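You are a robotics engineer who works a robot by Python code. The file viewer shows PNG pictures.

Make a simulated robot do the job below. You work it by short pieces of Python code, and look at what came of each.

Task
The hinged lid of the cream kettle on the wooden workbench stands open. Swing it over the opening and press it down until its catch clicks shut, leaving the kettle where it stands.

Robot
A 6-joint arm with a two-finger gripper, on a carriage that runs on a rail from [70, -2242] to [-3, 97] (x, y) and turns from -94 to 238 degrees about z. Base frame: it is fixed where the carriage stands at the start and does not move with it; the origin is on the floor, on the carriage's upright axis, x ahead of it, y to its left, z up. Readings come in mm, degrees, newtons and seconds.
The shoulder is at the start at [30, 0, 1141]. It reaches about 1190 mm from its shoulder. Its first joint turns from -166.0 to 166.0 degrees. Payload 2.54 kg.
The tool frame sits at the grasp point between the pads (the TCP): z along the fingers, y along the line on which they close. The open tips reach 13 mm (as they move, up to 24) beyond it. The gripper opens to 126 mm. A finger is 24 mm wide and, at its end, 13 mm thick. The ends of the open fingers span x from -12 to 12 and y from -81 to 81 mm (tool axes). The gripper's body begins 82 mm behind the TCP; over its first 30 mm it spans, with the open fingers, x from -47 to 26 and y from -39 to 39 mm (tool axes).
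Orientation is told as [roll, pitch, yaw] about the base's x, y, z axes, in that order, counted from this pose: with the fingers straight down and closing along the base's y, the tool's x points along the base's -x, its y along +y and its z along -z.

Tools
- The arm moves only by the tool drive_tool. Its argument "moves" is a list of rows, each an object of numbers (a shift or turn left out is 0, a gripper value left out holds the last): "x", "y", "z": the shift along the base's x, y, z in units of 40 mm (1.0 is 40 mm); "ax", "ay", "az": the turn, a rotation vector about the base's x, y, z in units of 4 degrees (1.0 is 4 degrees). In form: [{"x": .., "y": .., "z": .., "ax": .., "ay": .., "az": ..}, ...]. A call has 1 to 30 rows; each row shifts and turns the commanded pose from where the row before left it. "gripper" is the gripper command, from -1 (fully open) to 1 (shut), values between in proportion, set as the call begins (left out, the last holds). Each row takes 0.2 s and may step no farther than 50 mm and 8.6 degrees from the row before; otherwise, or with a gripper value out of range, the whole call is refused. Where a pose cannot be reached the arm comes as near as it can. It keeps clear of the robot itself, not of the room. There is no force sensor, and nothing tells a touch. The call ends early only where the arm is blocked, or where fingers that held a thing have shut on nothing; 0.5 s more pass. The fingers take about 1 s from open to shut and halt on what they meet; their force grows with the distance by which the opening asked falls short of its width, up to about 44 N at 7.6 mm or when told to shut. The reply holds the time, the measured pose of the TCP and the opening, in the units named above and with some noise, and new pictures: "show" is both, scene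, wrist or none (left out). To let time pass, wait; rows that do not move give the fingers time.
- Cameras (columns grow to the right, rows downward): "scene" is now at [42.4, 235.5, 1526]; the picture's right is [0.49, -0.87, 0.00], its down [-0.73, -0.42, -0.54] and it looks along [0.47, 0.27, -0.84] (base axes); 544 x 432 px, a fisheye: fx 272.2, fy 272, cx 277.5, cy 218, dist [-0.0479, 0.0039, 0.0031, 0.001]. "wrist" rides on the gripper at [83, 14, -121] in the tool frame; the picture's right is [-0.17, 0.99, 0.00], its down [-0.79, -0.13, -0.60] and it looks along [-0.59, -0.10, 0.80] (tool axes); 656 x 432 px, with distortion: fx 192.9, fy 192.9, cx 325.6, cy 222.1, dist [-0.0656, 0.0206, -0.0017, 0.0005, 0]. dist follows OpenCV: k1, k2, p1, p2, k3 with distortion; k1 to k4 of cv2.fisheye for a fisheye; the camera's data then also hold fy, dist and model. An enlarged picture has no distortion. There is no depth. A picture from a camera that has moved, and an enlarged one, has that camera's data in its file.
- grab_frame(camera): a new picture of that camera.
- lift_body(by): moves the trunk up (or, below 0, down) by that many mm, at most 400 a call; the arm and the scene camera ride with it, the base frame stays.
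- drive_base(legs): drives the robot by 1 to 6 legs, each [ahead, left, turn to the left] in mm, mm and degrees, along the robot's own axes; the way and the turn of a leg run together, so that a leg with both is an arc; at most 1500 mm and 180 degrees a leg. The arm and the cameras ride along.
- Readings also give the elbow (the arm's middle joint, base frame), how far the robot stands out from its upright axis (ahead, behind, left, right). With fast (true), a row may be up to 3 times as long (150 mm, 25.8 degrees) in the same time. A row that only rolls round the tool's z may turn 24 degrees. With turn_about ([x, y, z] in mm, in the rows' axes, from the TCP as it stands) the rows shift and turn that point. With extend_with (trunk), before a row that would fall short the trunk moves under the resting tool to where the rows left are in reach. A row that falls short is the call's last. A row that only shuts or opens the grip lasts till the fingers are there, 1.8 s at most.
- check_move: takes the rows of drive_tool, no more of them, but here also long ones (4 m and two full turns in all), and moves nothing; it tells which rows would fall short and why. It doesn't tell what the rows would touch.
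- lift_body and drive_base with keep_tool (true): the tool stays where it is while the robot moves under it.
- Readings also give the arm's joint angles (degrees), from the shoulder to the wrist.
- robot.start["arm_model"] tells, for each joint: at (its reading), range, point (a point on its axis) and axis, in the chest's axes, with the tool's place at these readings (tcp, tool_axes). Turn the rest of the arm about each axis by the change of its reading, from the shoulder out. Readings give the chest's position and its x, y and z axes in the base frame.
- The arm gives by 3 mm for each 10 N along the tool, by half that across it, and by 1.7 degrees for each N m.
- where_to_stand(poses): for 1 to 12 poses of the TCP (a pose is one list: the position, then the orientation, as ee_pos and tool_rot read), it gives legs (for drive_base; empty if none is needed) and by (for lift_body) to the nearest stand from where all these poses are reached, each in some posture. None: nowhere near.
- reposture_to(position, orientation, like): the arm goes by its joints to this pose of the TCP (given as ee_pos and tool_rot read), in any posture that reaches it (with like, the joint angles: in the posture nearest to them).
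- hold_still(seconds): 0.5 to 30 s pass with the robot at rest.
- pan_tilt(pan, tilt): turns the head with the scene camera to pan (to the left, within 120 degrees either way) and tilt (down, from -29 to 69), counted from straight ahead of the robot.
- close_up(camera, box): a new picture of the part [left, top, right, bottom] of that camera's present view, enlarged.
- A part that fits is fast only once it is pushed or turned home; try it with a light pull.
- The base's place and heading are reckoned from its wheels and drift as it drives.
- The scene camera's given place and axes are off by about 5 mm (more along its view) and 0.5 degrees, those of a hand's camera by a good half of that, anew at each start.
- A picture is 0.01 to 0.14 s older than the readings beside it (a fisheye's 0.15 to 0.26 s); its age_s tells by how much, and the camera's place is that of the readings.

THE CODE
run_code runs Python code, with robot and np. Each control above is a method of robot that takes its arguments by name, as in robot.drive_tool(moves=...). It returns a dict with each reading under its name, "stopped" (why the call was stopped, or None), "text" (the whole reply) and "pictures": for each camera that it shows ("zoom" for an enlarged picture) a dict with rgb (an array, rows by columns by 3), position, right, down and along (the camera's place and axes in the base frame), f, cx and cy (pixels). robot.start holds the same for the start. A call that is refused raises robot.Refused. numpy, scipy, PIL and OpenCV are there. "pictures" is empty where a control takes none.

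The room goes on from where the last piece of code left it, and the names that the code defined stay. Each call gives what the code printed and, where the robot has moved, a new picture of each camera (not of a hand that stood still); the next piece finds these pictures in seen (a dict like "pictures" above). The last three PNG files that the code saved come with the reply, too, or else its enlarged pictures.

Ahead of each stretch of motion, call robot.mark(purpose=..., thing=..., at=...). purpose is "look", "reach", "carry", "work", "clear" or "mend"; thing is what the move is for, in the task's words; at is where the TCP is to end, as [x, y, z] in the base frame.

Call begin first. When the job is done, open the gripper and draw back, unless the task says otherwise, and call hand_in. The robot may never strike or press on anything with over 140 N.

Request:
begin()

```text
The code runs in /workdir/runs/start0.
time_s: 0.0
ee_pos: [495.8, 31.1, 1358.8]
tool_rot: [0.0, 0.0, -0.1]
opening: 124.7
joint angles: [-3.8, -5.8, 0.0, 88.9, 0.0, 90.0, 3.8]
elbow: [-13.6, -5.2, 1584.1]
trunk travel left (down, up): [-361.0, 129.0]
robot x, y, heading: [1.2, 0.8, -0.1]
stands out: [543.0, 238.0, 351.0, 2476.0]
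chest position: [-0.9, 0.2, 1141.1]
chest axes: [[1.0, 0.0, 0.0], [0.0, 1.0, 0.0], [0.0, 0.0, 1.0]]
head pan, tilt: [29.7, 57.1]
at 0 s; pictures: scene, wrist
```

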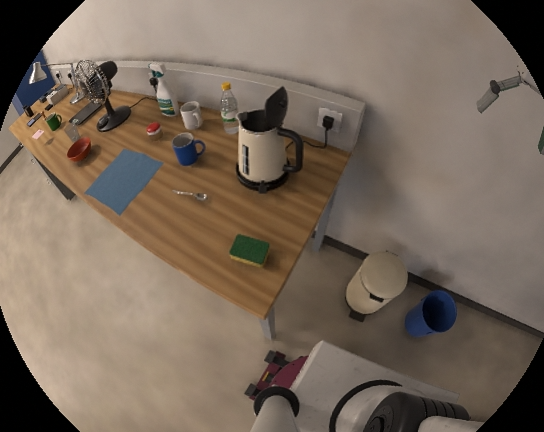

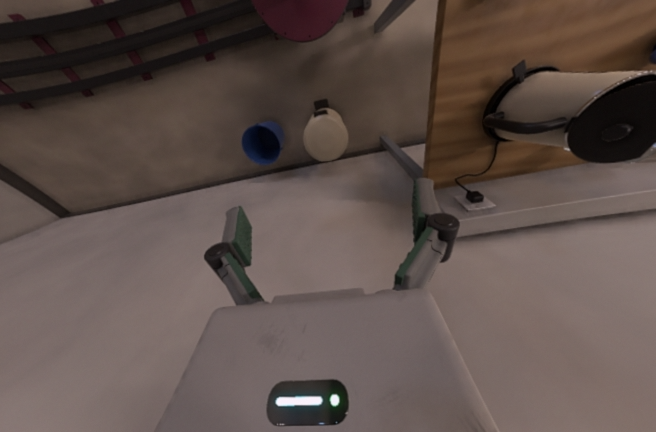

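```python
print(robot.start.keys())
print(robot.start['arm_model'])
for k,p in robot.start['pictures'].items():
    print(k,{a:b for a,b in p.items() if a!='rgb'})
z1=robot.close_up(camera='scene',box=[210,75,330,200])
z2=robot.close_up(camera='wrist',box=[470,40,656,190])
for z in (z1,z2):
    print(z['text']); print({a:b for a,b in z['pictures']['zoom'].items() if a!='rgb'}, z['pictures']['zoom']['rgb'].shape)
```

```text
dict_keys(['stopped', 'text', 'time_s', 'ee_pos', 'tool_rot', 'opening', 'joint angles', 'elbow', 'trunk travel left (down, up)', 'robot x, y, heading', 'stands out', 'chest position', 'chest axes', 'head pan, tilt', 'pictures', 'arm_model'])
{'at': [-3.84, -5.81, 0.0, 88.85, 0.0, 89.99, 3.84], 'range': [[-164.0, 164.0], [-52.0, 84.0], [0.0, 0.0], [28.0, 167.0], [-164.0, 164.0], [-115.0, 115.0], [-172.0, 172.0]], 'point': [[30.0, 0.0, -178.0], [30.0, 0.0, 0.0], [16.4, -0.9, 133.5], [-15.2, -3.0, 444.9], [396.6, 24.6, 453.2], [496.4, 31.3, 453.2], [496.4, 31.3, 388.2]], 'axis': [[0.0, 0.0, -1.0], [0.0, 0.0, 0.0], [0.0, 0.0, 0.0], [0.0, 0.0, 0.0], [0.9978, 0.067, 0.0], [-0.067, 0.9977, 0.0], [0.0002, 0.0, -1.0]], 'slides': [False, False, False, False, False, False, False], 'tcp': [496.4, 31.3, 217.4], 'tool_axes': [[-1.0, 0.0, -0.0002], [0.0, 1.0, 0.0], [0.0002, 0.0, -1.0]]}
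scene {'position': array([  42.4,  235.5, 1526. ]), 'right': array([ 0.495 , -0.8689,  0.    ]), 'down': array([-0.7296, -0.4157, -0.543 ]), 'along': array([ 0.4718,  0.2688, -0.8397]), 'f': 272.2, 'cx': 277.5, 'cy': 218.0, 'fy': 272.0, 'dist': array([-0.0479,  0.0039,  0.0031,  0.001 ]), 'model': 'fisheye', 'age_s': 0.213}
wrist {'position': array([ 414.6,   44.5, 1478.7]), 'right': array([0.1665, 0.9861, 0.0015]), 'down': array([ 0.7899, -0.1343,  0.5983]), 'along': array([ 0.5901, -0.0984, -0.8012]), 'f': 192.9, 'cx': 325.6, 'cy': 222.1, 'fy': 192.9, 'dist': array([-0.0656,  0.0206, -0.0017,  0.0005,  0.    ]), 'model': 'radial', 'age_s': 0.026}
3.70 times; it has an f, cx and cy of its own
{'position': array([  42.4,  235.5, 1526. ]), 'right': array([ 0.495 , -0.8689,  0.    ]), 'down': array([-0.7296, -0.4157, -0.543 ]), 'along': array([ 0.4718,  0.2688, -0.8397]), 'f': 1007.2, 'cx': 305.1, 'cy': 610.8, 'age_s': 0.213} (544, 544, 3)
2.74 times; it has an f, cx and cy of its own
{'position': array([ 414.6,   44.5, 1478.7]), 'right': array([0.1665, 0.9861, 0.0015]), 'down': array([ 0.7899, -0.1343,  0.5983]), 'along': array([ 0.5901, -0.0984, -0.8012]), 'f': 529.4, 'cx': -333.5, 'cy': 523.3, 'age_s': 0.026} (437, 656, 3)
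at 0 s; pictures: 002_zoom.png, 003_zoom.png
```

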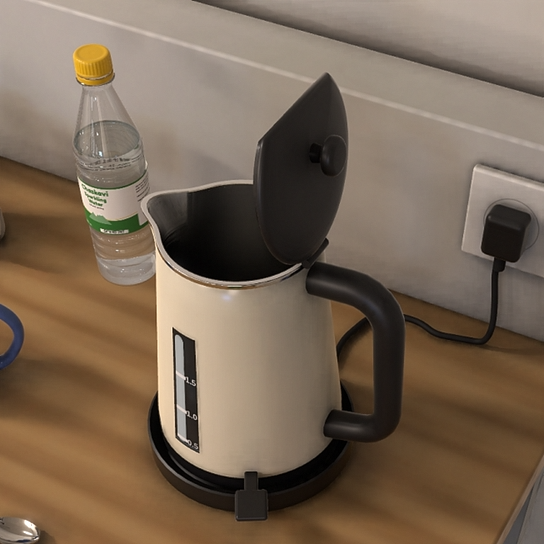

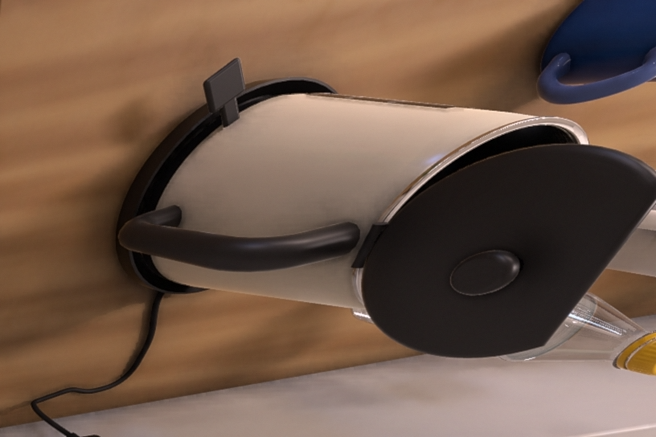

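```python
from PIL import Image
import cv2
A=z1['pictures']['zoom'];B=z2['pictures']['zoom']
C=robot.close_up(camera='scene',box=[226,78,306,148])['pictures']['zoom']
D=robot.close_up(camera='wrist',box=[552,62,656,170])['pictures']['zoom']
for n,p in (('C',C),('D',D)):
    print({a:b for a,b in p.items() if a!='rgb'},p['rgb'].shape)
    Image.fromarray(p['rgb']).resize((p['rgb'].shape[1]*2,p['rgb'].shape[0]*2),Image.LANCZOS).point(lambda v:int(255*(v/255)**0.65)).save(n+'.png')
```

```text
{'position': array([  42.4,  235.5, 1526. ]), 'right': array([ 0.495 , -0.8689,  0.    ]), 'down': array([-0.7296, -0.4157, -0.543 ]), 'along': array([ 0.4718,  0.2688, -0.8397]), 'f': 1640.5, 'cx': 351.7, 'cy': 967.3, 'age_s': 0.213} (544, 544, 3)
{'position': array([ 414.6,   44.5, 1478.7]), 'right': array([0.1665, 0.9861, 0.0015]), 'down': array([ 0.7899, -0.1343,  0.5983]), 'along': array([ 0.5901, -0.0984, -0.8012]), 'f': 736.6, 'cx': -756.2, 'cy': 633.5, 'age_s': 0.026} (437, 656, 3)
at 0 s; pictures: C.png, D.png
```

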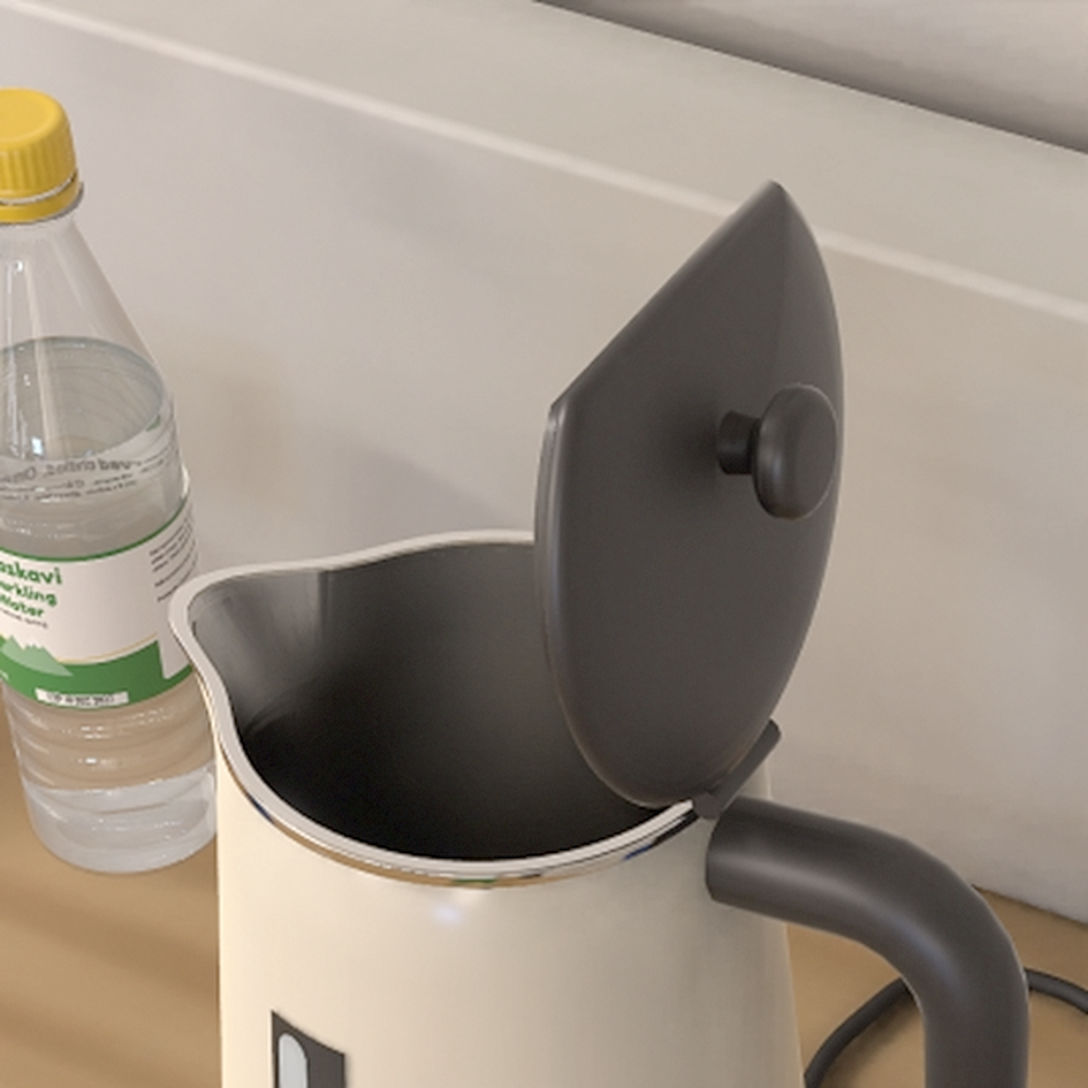

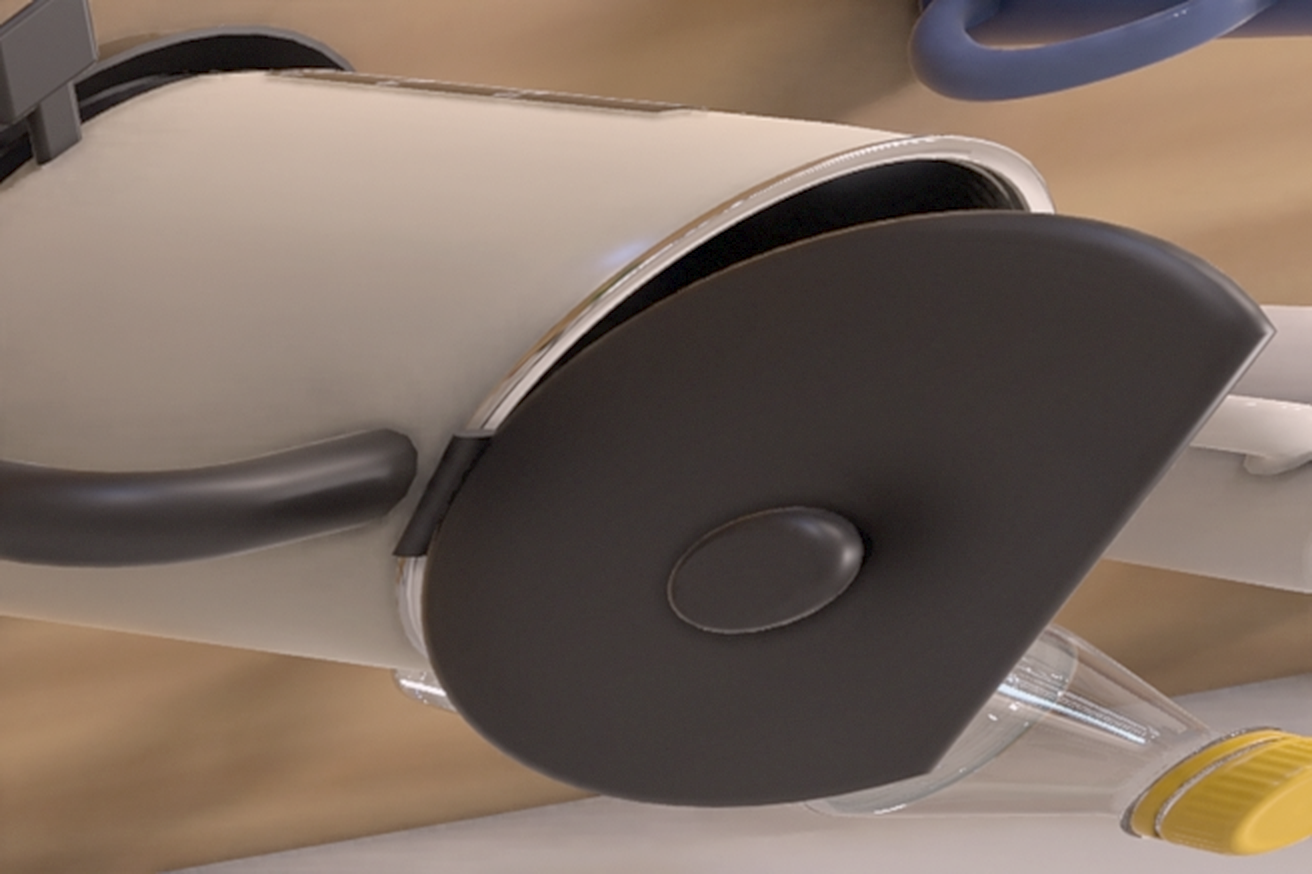

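```python
def ray(p,u,v):
    d=p['right']*(u-p['cx'])/p['f']+p['down']*(v-p['cy'])/p['f']+p['along']
    return np.array(p['position'],float),d/np.linalg.norm(d)
def tri(*rs):
    M=np.zeros((3,3));b=np.zeros(3)
    for o,d in rs:
        P=np.eye(3)-np.outer(d,d);M+=P;b+=P@o
    x=np.linalg.solve(M,b)
    return x,[np.linalg.norm(np.cross(x-o,d)) for o,d in rs]
def atz(r,z):
    o,d=r;return o+d*(z-o[2])/d[2]
def proj(p,X):
    X=np.atleast_2d(X)-p['position']
    z=X@p['along'];return np.c_[X@p['right']/z*p['f']+p['cx'],X@p['down']/z*p['f']+p['cy']]
np.set_printoptions(precision=1,suppress=True)
pts={'cornerNear':((556,405),(1272,330)),'cornerFar':((775,182),(932,772)),'knob':((805,452),(757,573)),'hingeNear':((706,808),(468,436)),'hingeFar':((772,728),(408,553)),'cap':((20,116),(1290,805))}
P={}
for k,(a,b) in pts.items():
    P[k],e=tri(ray(C,a[0]/2,a[1]/2),ray(D,b[0]/2,b[1]/2));print(k,P[k],e)
for k,(a,b) in {'switch':((251,504),(223,82)),'handleTop':((312,279),(352,236)),'handleBot':((331,424),(176,216))}.items():
    P[k],e=tri(ray(A,*a),ray(B,*b));print(k,P[k],e)
rim=[(238,757),(275,805),(340,842),(420,864),(500,868),(580,857),(650,829),(520,536),(470,538),(420,546)]
for z in (1090,1100,1110,1120,1130,1140):
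    R=np.array([atz(ray(C,u/2,v/2),z) for u,v in rim])
    s=np.linalg.lstsq(np.c_[2*R[:,:2],np.ones(len(R))],(R[:,:2]**2).sum(1),rcond=None)[0]
    r=np.sqrt(s[2]+s[0]**2+s[1]**2)
    print(z,s[:2],r,np.linalg.norm(R[:,:2]-s[:2],axis=1)-r, atz(ray(C,180/2,600/2),z))
```

```text
cornerNear [ 523.   540.1 1166.1] [np.float64(2.7536562371699467), np.float64(2.753656237169652)]
cornerFar [ 602.2  537.6 1170.3] [np.float64(2.7758865597476383), np.float64(2.7758865597479607)]
knob [ 563.6  508.8 1143.8] [np.float64(2.825580505220011), np.float64(2.8255805052204583)]
hingeNear [ 550.5  523.5 1064. ] [np.float64(2.5372449997001514), np.float64(2.537244999699896)]
hingeFar [ 576.9  521.9 1067.1] [np.float64(2.931544200369703), np.float64(2.9315442003697783)]
cap [ 690.8  805.6 1070.2] [np.float64(3.6272808997586568), np.float64(3.627280899758252)]
switch [464.5 524.6 890.1] [np.float64(3.4010886012618835), np.float64(3.401088601261794)]
handleTop [ 559.2  524.1 1048.4] [np.float64(0.35513857715963987), np.float64(0.3551385771598789)]
handleBot [559.5 505.4 909.5] [np.float64(0.060273505924780375), np.float64(0.060273505924763215)]
1090 [533.5 567. ] 54.64760831221616 [ 0.1  0.3 -0.2 -0.1 -0.1  0.2 -0.2  0.5 -0.1 -0.6] [ 528.3  641.7 1090. ]
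1100 [522.3 559.4] 53.39422280046639 [ 0.1  0.3 -0.2 -0.1 -0.1  0.2 -0.2  0.5 -0.1 -0.6] [ 517.1  632.4 1100. ]
1110 [511.  551.8] 52.14083728871463 [ 0.1  0.3 -0.2 -0.1 -0.1  0.2 -0.2  0.5 -0.1 -0.5] [ 506.  623. 1110.]
1120 [499.8 544.2] 50.88745177696759 [ 0.1  0.3 -0.2 -0.1 -0.1  0.2 -0.1  0.5 -0.1 -0.5] [ 494.8  613.7 1120. ]
1130 [488.5 536.6] 49.63406626522094 [ 0.1  0.3 -0.2 -0.1 -0.1  0.2 -0.1  0.5 -0.1 -0.5] [ 483.7  604.4 1130. ]
1140 [477.2 529. ] 48.3806807534711 [ 0.1  0.3 -0.2 -0.1 -0.1  0.2 -0.1  0.5 -0.  -0.5] [ 472.6  595.1 1140. ]
at 0 s; pictures: none, as the robot has not moved
```

```python
from scipy.optimize import least_squares
from scipy.spatial.transform import Rotation as Rot
outD=[(490,440),(560,365),(640,306),(720,269),(800,240),(900,218),(1000,211),(1100,222),(1180,250),(1240,292),(880,783),(800,800),(720,806),(640,800),(560,781),(490,740),(445,690),(425,620),(432,550),(455,490)]
outC=[(541,460),(534,540),(541,630),(561,710),(596,770),(640,803)]
outC2=[(812,235),(833,300),(843,380),(838,520),(822,610),(795,685)]
def lidframe(psi,th):
    f=np.array([-np.sin(psi),np.cos(psi),0]);a=np.array([np.cos(psi),np.sin(psi),0]);up=np.array([0,0,1.])
    return a,f*np.cos(th)+up*np.sin(th),-f*np.sin(th)+up*np.cos(th)
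def res(x):
    c=x[:3];a,s,n=lidframe(x[3],x[4]);R=x[5];off=x[6:9];cut=x[9]
    r=[]
    for cam,ps,o2,dn in((D,outD,0,0),(C,outC,off,-2),(C,outC2,off,2)):
        for u,v in ps:
            t=np.linspace(0,2*np.pi,3000);X=c+dn*n+R*(np.outer(np.cos(t),a)+np.outer(np.sin(t),s))-o2
            q=proj(cam,X)*2;r.append(np.min(np.hypot(q[:,0]-u,q[:,1]-v))/4)
    w=np.sqrt(R*R-cut*cut)
    for k,sg in(('cornerNear',-1),('cornerFar',1)):
        X=c+cut*s+sg*w*a
        r+=list((proj(C,X-off)[0]*2-pts[k][0])/4)+list((proj(D,X)[0]*2-pts[k][1])/4)
    return np.r_[r,off/7]
s=least_squares(res,[563,532,1128,.04,1.4,58,0,0,0,40],diff_step=1e-4,x_scale=[1,1,1,.02,.02,1,1,1,1,1])
print(s.x,np.degrees(s.x[3:5]),s.fun)
def rows_to(p0,p1,rv,n):
    t=np.linspace(0,1,n+1);v=np.minimum(1,np.minimum((np.arange(n)+.6)/2.6,(n-np.arange(n)-.4)/3.2));v/=v.sum()
    d=(np.array(p1)-p0)/40;r=np.array(rv)/4
    return [dict(x=d[0]*w,y=d[1]*w,z=d[2]*w,ax=r[0]*w,ay=r[1]*w,az=r[2]*w) for w in v]
p0=np.array([496.0,31.2,1358.7]);p1=np.array([566,450,1160.])
mv=rows_to(p0,p1,[0,0,92.5],14)
print(mv[6]);print(robot.check_move(moves=mv)['text'])
```

```text
[ 561.7  529.4 1124.9    0.     1.4   58.4    5.3    0.4   -9.6   42. ] [ 1.8 80.6] [ 0.5  0.6  1.4  0.7  0.7  0.5  0.2  0.1  0.6  1.   0.3  0.2  0.3  0.2
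  0.6  0.1  0.1  0.9  0.9  0.4  0.6  0.9  0.4  0.1  1.   0.3  0.1  0.1
  0.2  0.   0.6  0.4  1.8 -1.2  0.6 -0.5 -2.   0.5 -1.6 -0.2  0.8  0.1
 -1.4]
{'x': np.float64(0.15423728813559323), 'y': np.float64(0.9227796610169492), 'z': np.float64(-0.437813559322034), 'ax': np.float64(0.0), 'ay': np.float64(0.0), 'az': np.float64(2.038135593220339)}
every row is in reach
at 0 s; pictures: scene, wrist
```

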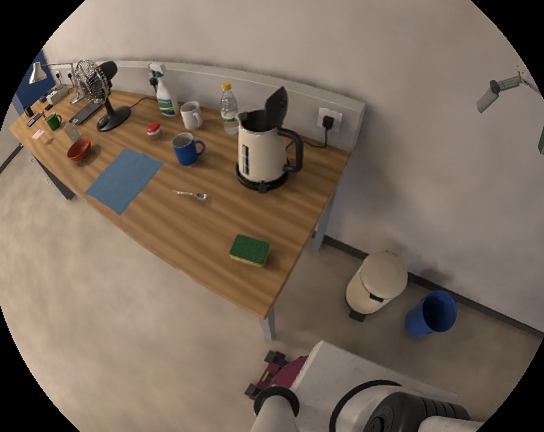

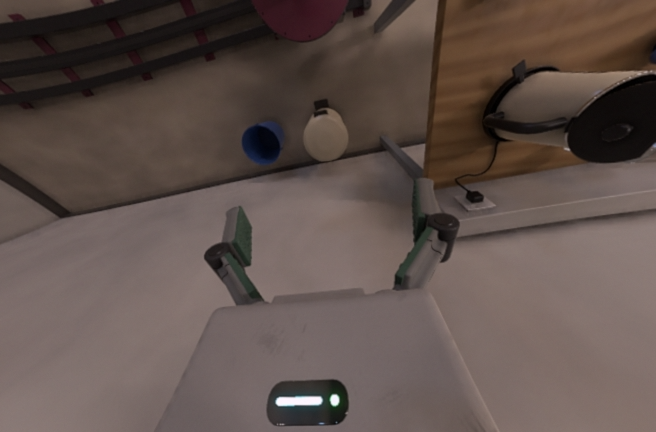

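```python
p1=np.array([565.5,455,1160.])
robot.mark(purpose='reach',thing='lid of the cream kettle',at=p1.tolist())
mv=[{k:float(v) for k,v in m.items()} for m in rows_to(p0,p1,[0,0,92.5],14)]
r=robot.drive_tool(moves=mv,gripper=1)
print(r['text'])
```

```text
time_s: 3.4
ee_pos: [565.9, 454.6, 1158.6]
tool_rot: [0.0, 0.2, 92.4]
opening: 0.0
joint angles: [-40.4, 28.7, 0.0, 109.5, -0.1, 90.1, -51.9]
elbow: [191.8, 138.4, 1534.3]
joints allow a turn about the tool's z of: [220.0, -120.0]
trunk travel left (down, up): [-361.0, 129.0]
robot x, y, heading: [1.2, 0.8, -0.1]
stands out: [619.0, 238.0, 509.0, 2476.0]
chest position: [-0.8, 0.2, 1141.1]
chest axes: [[1.0, 0.0, -0.0001], [0.0, 1.0, 0.0], [0.0001, 0.0, 1.0]]
head pan, tilt: [29.7, 57.1]
at 3 s; pictures: scene, wrist
```

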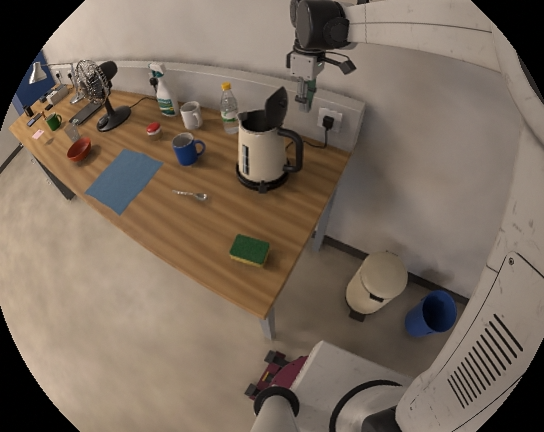

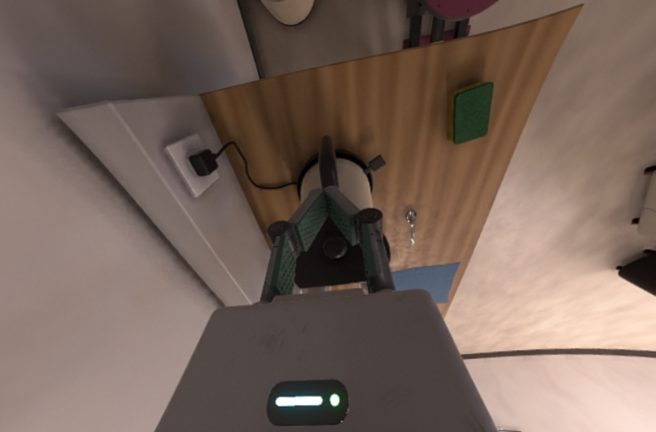

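```python
def zoom(cam,box,n,g=0.65):
    p=robot.close_up(camera=cam,box=box)['pictures']['zoom']
    print(n,{a:b for a,b in p.items() if a!='rgb'},p['rgb'].shape)
    Image.fromarray(p['rgb']).resize((p['rgb'].shape[1]*2,p['rgb'].shape[0]*2),Image.LANCZOS).point(lambda v:int(255*(v/255)**g)).save(n+'.png')
    return p
E=zoom('scene',[235,50,335,150],'E')
F=zoom('wrist',[240,170,420,300],'F',0.55)
tcp=np.array(r['ee_pos'])
for p in (E,F):
    print(proj(p,[tcp,tcp-[0,0,13],tcp-[0,0,24],P['knob'],P['cornerNear'],P['cornerFar']])*2)
```

```text
E {'position': array([  42.5,  235.6, 1526. ]), 'right': array([ 0.5, -0.9,  0. ]), 'down': array([-0.7, -0.4, -0.5]), 'along': array([ 0.5,  0.3, -0.8]), 'f': 1116.0, 'cx': 233.8, 'cy': 829.7, 'age_s': 0.227} (544, 544, 3)
F {'position': array([ 556.7,  371.6, 1280.5]), 'right': array([-1. ,  0.1, -0. ]), 'down': array([0.1, 0.8, 0.6]), 'along': array([ 0.1,  0.6, -0.8]), 'f': 634.6, 'cx': 312.9, 'cy': 174.0, 'age_s': 0.04} (437, 656, 3)
[[717.5 665.9]
 [713.2 708.4]
 [709.6 743.3]
 [539.1 661.4]
 [369.9 629.8]
 [518.3 477.9]]
[[637.1 303.3]
 [636.3 244.3]
 [635.8 200.1]
 [695.  540.8]
 [993.3 772.5]
 [463.4 827.5]]
at 3 s; pictures: E.png, F.png
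```

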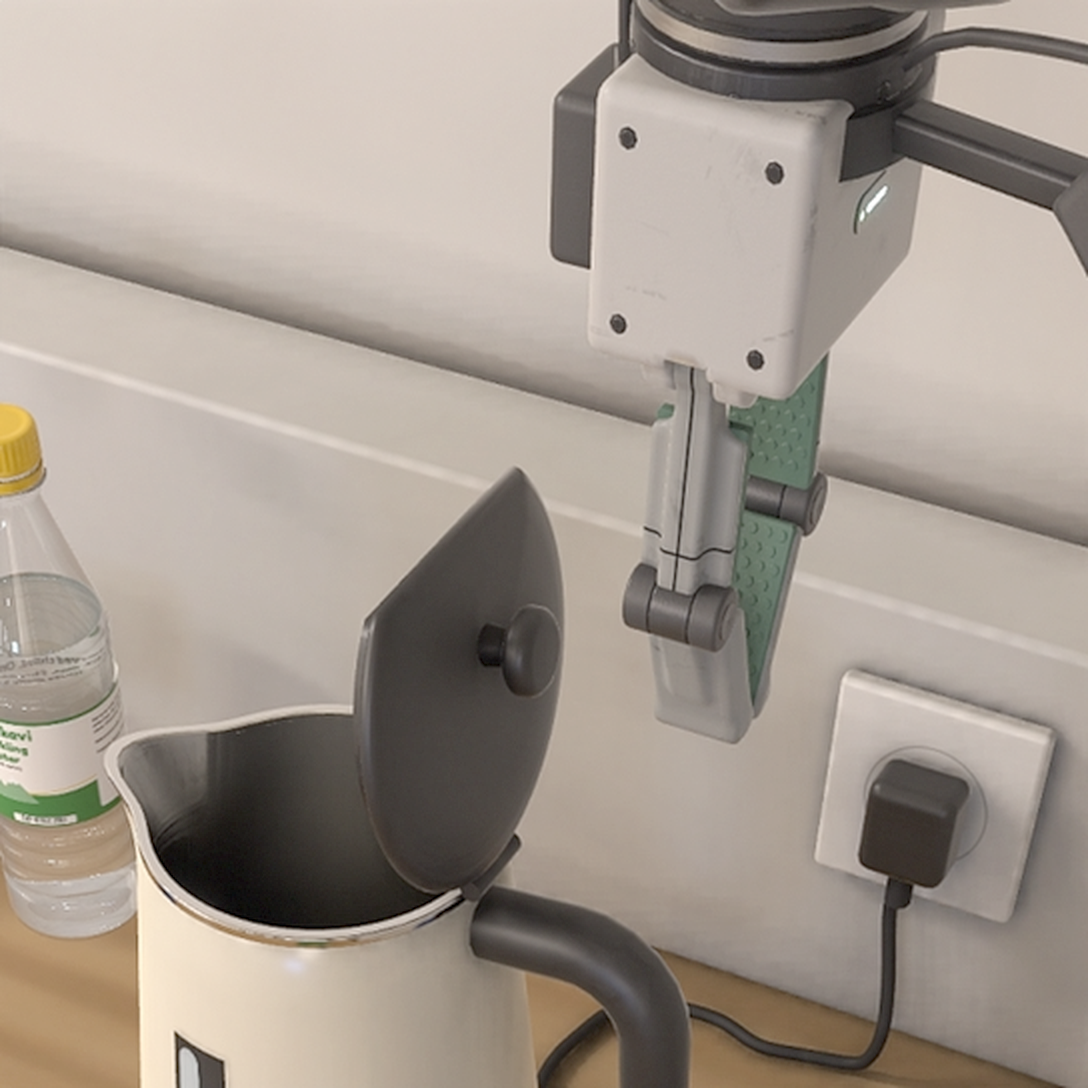

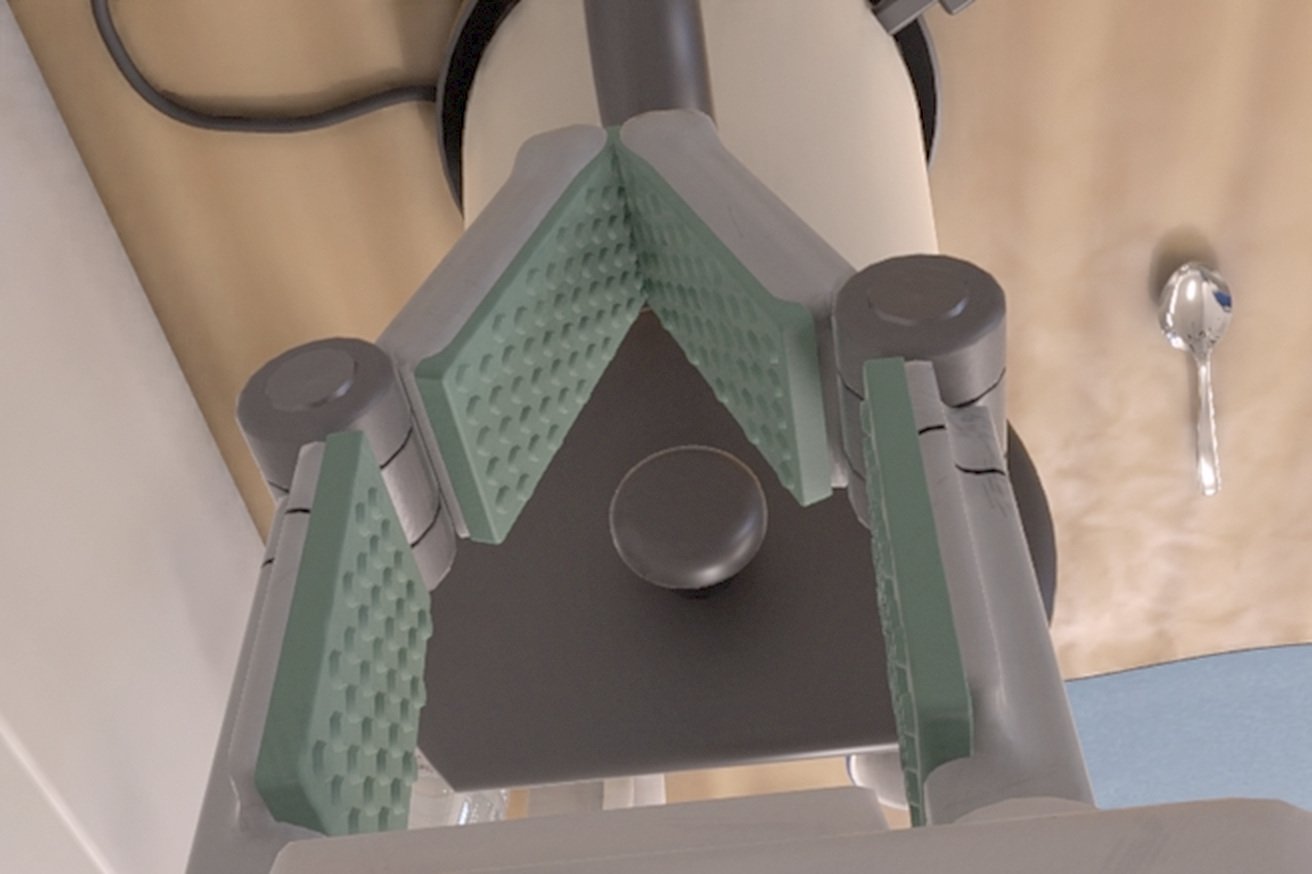

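```python
h=lambda p,u,v:ray(p,u/2,v/2)
print('knob ctr DF',tri(h(D,765,570),h(F,689,517)))
print('knob ctr CF',tri(h(C,795,451),h(F,689,517)))
print('knob ctr CD',tri(h(C,795,451),h(D,765,570)))
print('far DF',tri(h(D,932,772),h(F,456,790)))
print('far CF',tri(h(C,775,182),h(F,456,790)))
# tip: on planes tool x=+-12
fw=np.array([-np.sin(np.radians(2.4)),np.cos(np.radians(2.4)),0])
for (u,v),k in(((612,127),-12),((680,110),-12),((560,127),-12),((647,303),12)):
    o,d=h(F,u,v);X=o+d*((tcp+k*fw-o)@fw)/(d@fw);print('tip',X-tcp)
for (u,v),k in(((738,741),-12),((660,720),12)):
    o,d=h(E,u,v);X=o+d*(tcp[0]-11-o[0])/d[0];print('tipE',X-tcp)
G=zoom('wrist',[270,120,400,210],'G',0.6)
```

```text
knob ctr DF (array([ 563.4,  508.9, 1140.1]), [np.float64(1.3711804380827364), np.float64(1.3711804380827308)])
knob ctr CF (array([ 564.7,  510.1, 1142.5]), [np.float64(3.708024645231604), np.float64(3.708024645231506)])
knob ctr CD (array([ 563.5,  511. , 1143.3]), [np.float64(2.924847361664245), np.float64(2.9248473616642454)])
far DF (array([ 603. ,  537.6, 1165.6]), [np.float64(1.6767531259712387), np.float64(1.6767531259712234)])
far CF (array([ 604.6,  538.2, 1168. ]), [np.float64(3.867616878688603), np.float64(3.867616878688712)])
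tip [  1.6 -11.9 -21.9]
tip [ -7.1 -12.3 -23.7]
tip [  8.3 -11.7 -24.1]
tip [  0.   12.  -17.5]
tipE [-11.  -12.9 -12.2]
tipE [-11.   11.  -13.8]
G {'position': array([ 556.7,  371.6, 1280.5]), 'right': array([-1. ,  0.1, -0. ]), 'down': array([0.1, 0.8, 0.6]), 'along': array([ 0.1,  0.6, -0.8]), 'f': 914.2, 'cx': 282.2, 'cy': 494.4, 'age_s': 0.04} (437, 656, 3)
at 3 s; pictures: G.png
```

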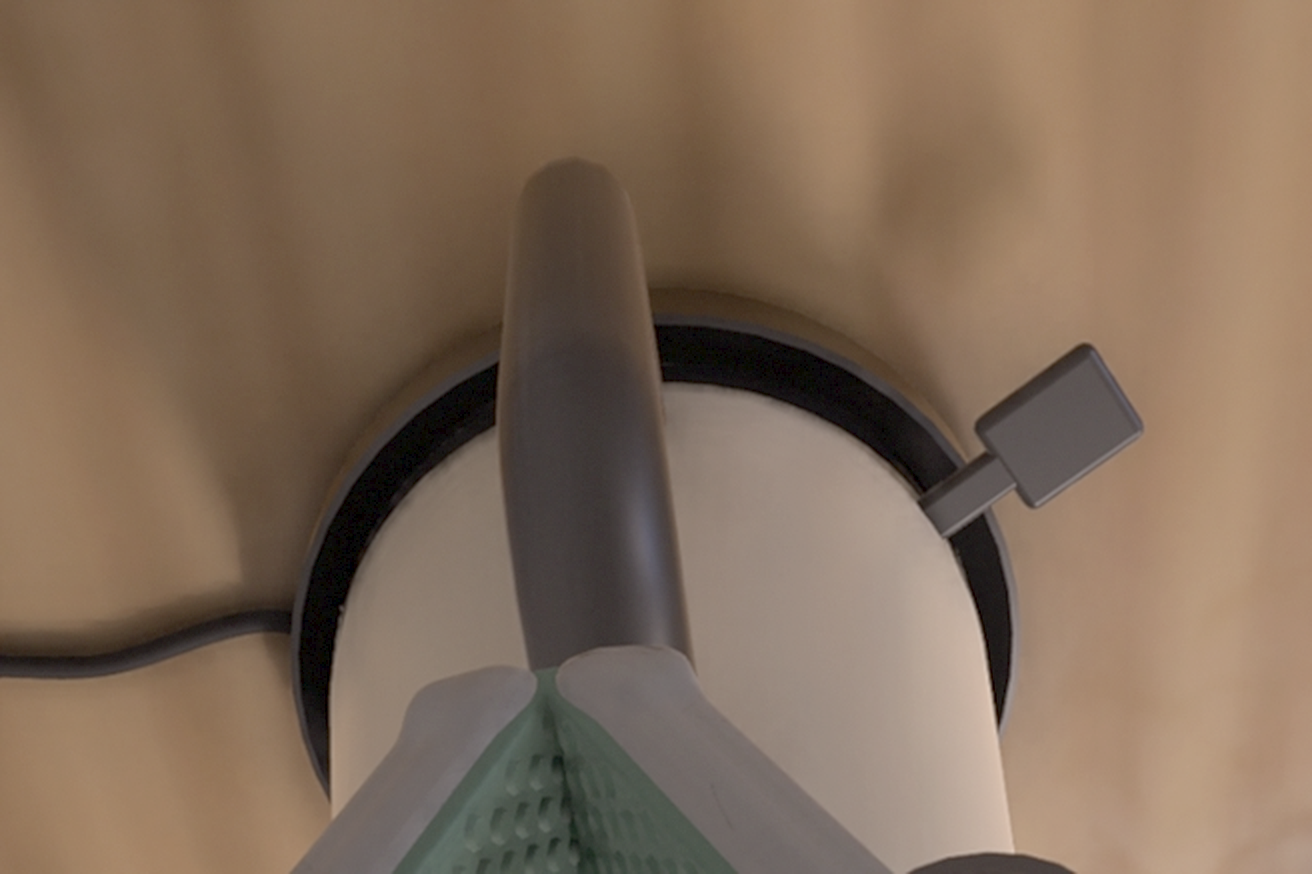

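```python
H=np.array([563.3,522.7,1062.]);psi=np.radians(2.3)
def tcp_at(th):
    a,s,n=lidframe(psi,np.radians(th))
    S=71+15*min(1,(80.6-th)/72)
    return H+S*s+27*n-12*fw+[0,0,21]
cmd=p1.copy()
w0=tcp_at(80.6)
W=[cmd+(w0-cmd)*t for t in (.25,.55,.82,1)]+[tcp_at(t) for t in np.linspace(80.6,9,11)[1:]]
print(np.array(W))
def rows(W,c):
    out=[]
    for w in W:
        d=(w-c)/40;c=w;out.append(dict(x=float(d[0]),y=float(d[1]),z=float(d[2])))
    return out
mv=rows(W,cmd)
ck=robot.check_move(moves=mv)['text'];print(ck)
if 'every row' in ck:
    robot.mark(purpose='work',thing='lid of the cream kettle',at=W[-1].tolist())
    r=robot.drive_tool(moves=mv);cmd=W[-1];print(r['text'])
    E2=zoom('scene',[222,75,302,155],'E2')
    F2=zoom('wrist',[250,120,410,260],'F2',0.55)
```

```text
[[ 565.2  465.2 1159.4]
 [ 564.9  477.4 1158.6]
 [ 564.6  488.4 1157.9]
 [ 564.4  495.7 1157.5]
 [ 564.   505.5 1160.2]
 [ 563.6  515.7 1161.6]
 [ 563.2  526.3 1161.6]
 [ 562.8  536.9 1160.3]
 [ 562.3  547.3 1157.4]
 [ 561.9  557.5 1153.2]
 [ 561.5  567.2 1147.6]
 [ 561.2  576.1 1140.6]
 [ 560.8  584.2 1132.4]
 [ 560.6  591.3 1123.1]]
every row is in reach
time_s: 6.6
ee_pos: [560.8, 590.7, 1123.5]
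tool_rot: [0.0, 0.2, 92.4]
opening: 0.0
joint angles: [-48.1, 41.9, 0.0, 106.3, -0.1, 90.1, -44.2]
elbow: [230.2, 223.4, 1474.5]
joints allow a turn about the tool's z of: [210.0, -120.0]
trunk travel left (down, up): [-361.0, 129.0]
robot x, y, heading: [1.2, 0.8, -0.1]
stands out: [614.0, 238.0, 645.0, 2475.0]
chest position: [-1.0, 0.1, 1141.1]
chest axes: [[1.0, 0.0, 0.0001], [0.0, 1.0, 0.0001], [-0.0001, -0.0001, 1.0]]
head pan, tilt: [29.7, 57.1]
E2 {'position': array([  42.3,  235.4, 1526. ]), 'right': array([ 0.5, -0.9,  0. ]), 'down': array([-0.7, -0.4, -0.5]), 'along': array([ 0.5,  0.3, -0.8]), 'f': 1495.1, 'cx': 370.2, 'cy': 897.8, 'age_s': 0.218} (544, 544, 3)
F2 {'position': array([ 551.8,  505.9, 1243.7]), 'right': array([-1. ,  0.1, -0. ]), 'down': array([0.1, 0.8, 0.6]), 'along': array([ 0.1,  0.6, -0.8]), 'f': 589.4, 'cx': 314.2, 'cy': 319.4, 'age_s': 0.031} (437, 656, 3)
at 7 s; pictures: scene, wrist, E2.png, F2.png
```

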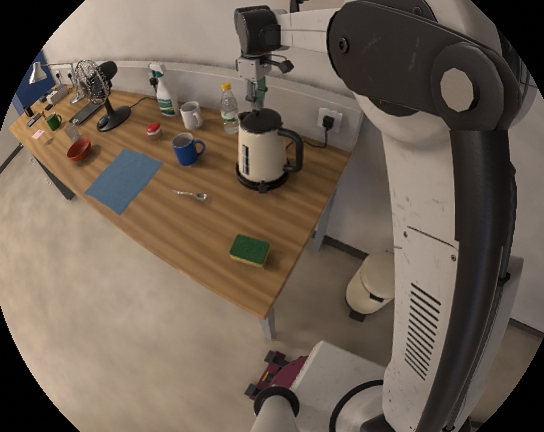

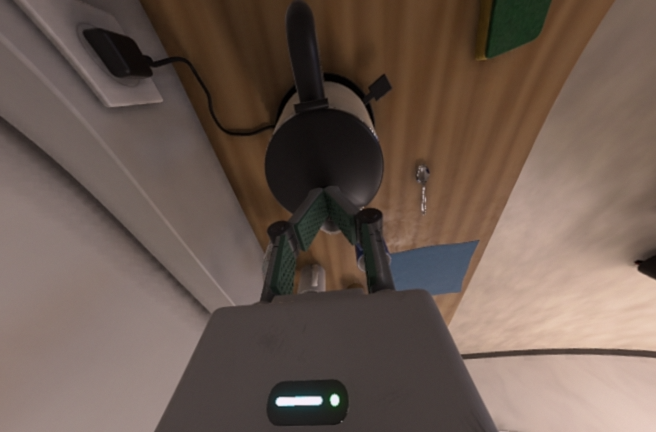

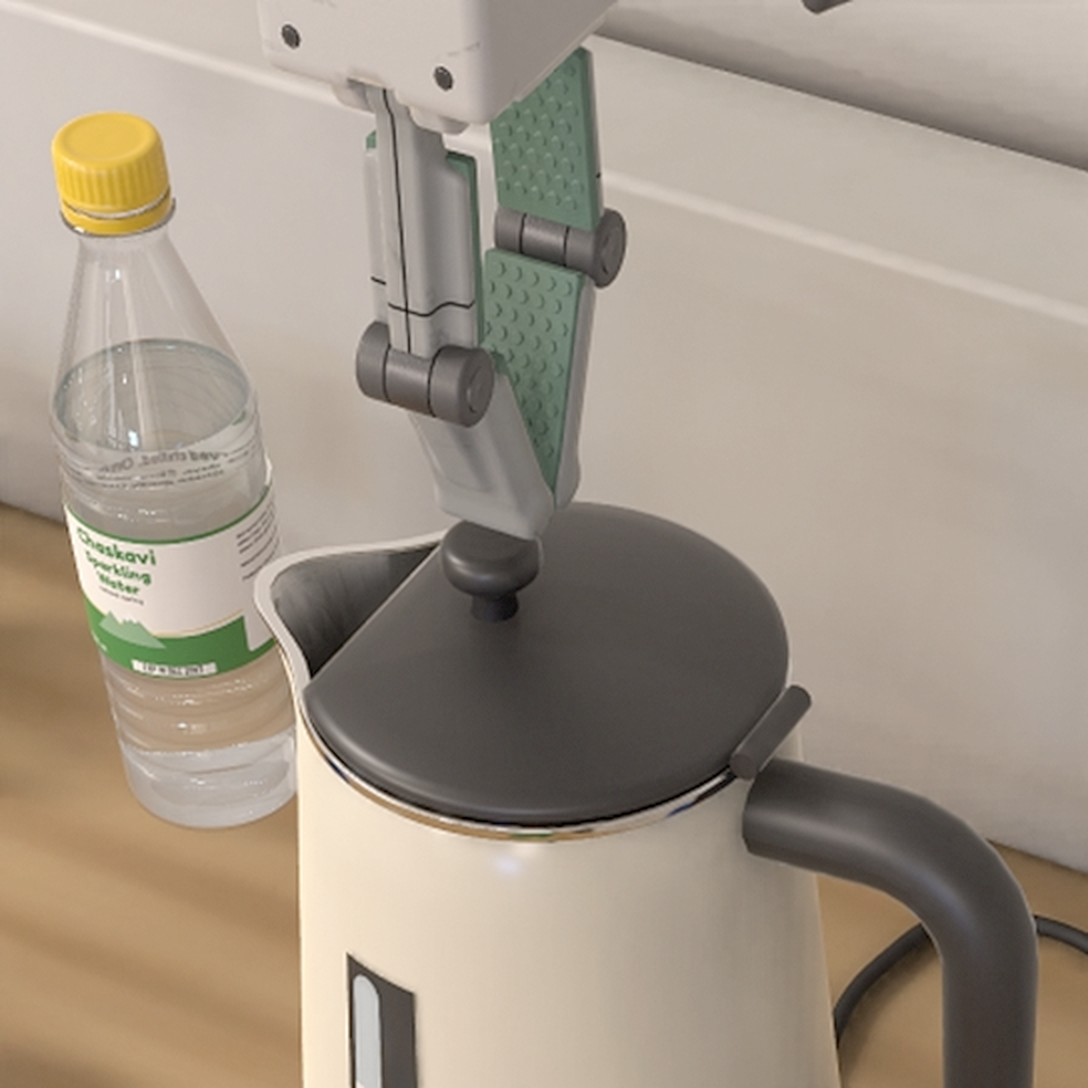

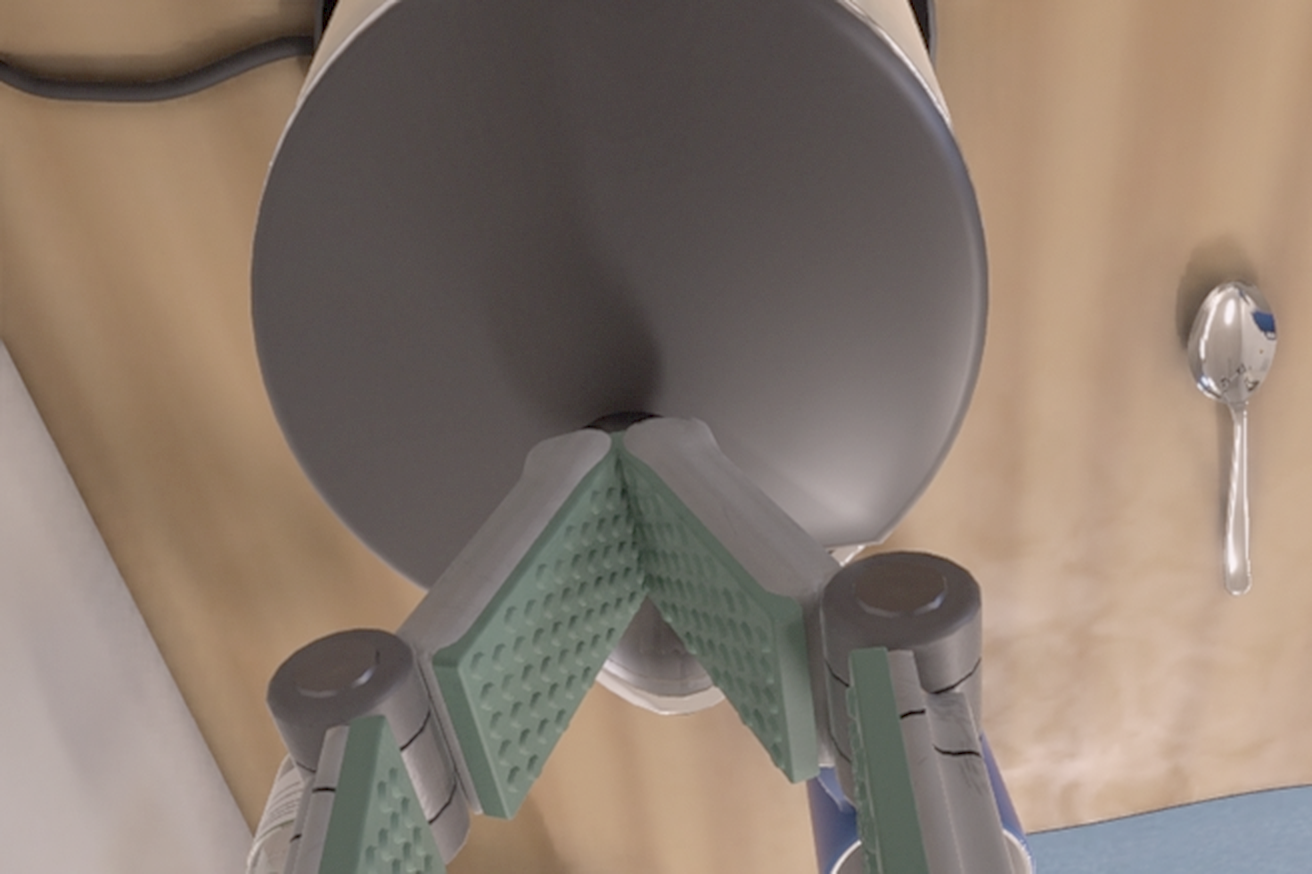

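```python
BOX=[232,100,292,145]
K0=zoom('scene',BOX,'K0')
o,d=h(E2,490,548);print('knob top',o+d*(560.6-o[0])/d[0])
W=[np.array([560.4,594.5,1117.]),np.array([560.4,595.3,1112.]),np.array([560.4,596,1108.]),np.array([560.4,596.3,1104.5]),np.array([560.4,596.3,1102.])]
robot.mark(purpose='work',thing='lid of the cream kettle',at=W[-1].tolist())
r=robot.drive_tool(moves=rows(W,cmd));cmd=W[-1];print(r['text'])
K1=zoom('scene',BOX,'K1')
F3=zoom('wrist',[250,120,410,260],'F3',0.55)
```

```text
K0 {'position': array([  42.3,  235.4, 1526. ]), 'right': array([ 0.5, -0.9,  0. ]), 'down': array([-0.7, -0.4, -0.5]), 'along': array([ 0.5,  0.3, -0.8]), 'f': 2029.4, 'cx': 398.7, 'cy': 1032.9, 'age_s': 0.218} (544, 544, 3)
knob top [ 560.6  598.7 1093.6]
time_s: 7.9
ee_pos: [560.6, 595.4, 1112.0]
tool_rot: [-0.3, 0.1, 92.2]
opening: 0.0
joint angles: [-48.4, 43.0, 0.0, 107.1, -0.2, 90.0, -43.9]
elbow: [232.9, 226.0, 1467.6]
joints allow a turn about the tool's z of: [210.0, -120.0]
trunk travel left (down, up): [-361.0, 129.0]
robot x, y, heading: [1.2, 0.8, -0.1]
stands out: [613.0, 238.0, 649.0, 2475.0]
chest position: [-1.3, -1.1, 1139.6]
chest axes: [[1.0, -0.0002, 0.001], [0.0002, 1.0, 0.0013], [-0.001, -0.0013, 1.0]]
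head pan, tilt: [29.7, 57.1]
K1 {'position': array([  41.1,  233.6, 1526.6]), 'right': array([ 0.5, -0.9, -0. ]), 'down': array([-0.7, -0.4, -0.5]), 'along': array([ 0.5,  0.3, -0.8]), 'f': 2029.4, 'cx': 398.7, 'cy': 1032.9, 'age_s': 0.234} (544, 544, 3)
F3 {'position': array([ 550.7,  512.1, 1232.9]), 'right': array([-1. ,  0.1, -0. ]), 'down': array([0.1, 0.8, 0.6]), 'along': array([ 0.1,  0.6, -0.8]), 'f': 589.4, 'cx': 314.2, 'cy': 319.4, 'age_s': 0.014} (437, 656, 3)
at 8 s; pictures: scene, wrist, K0.png, K1.png, F3.png
```

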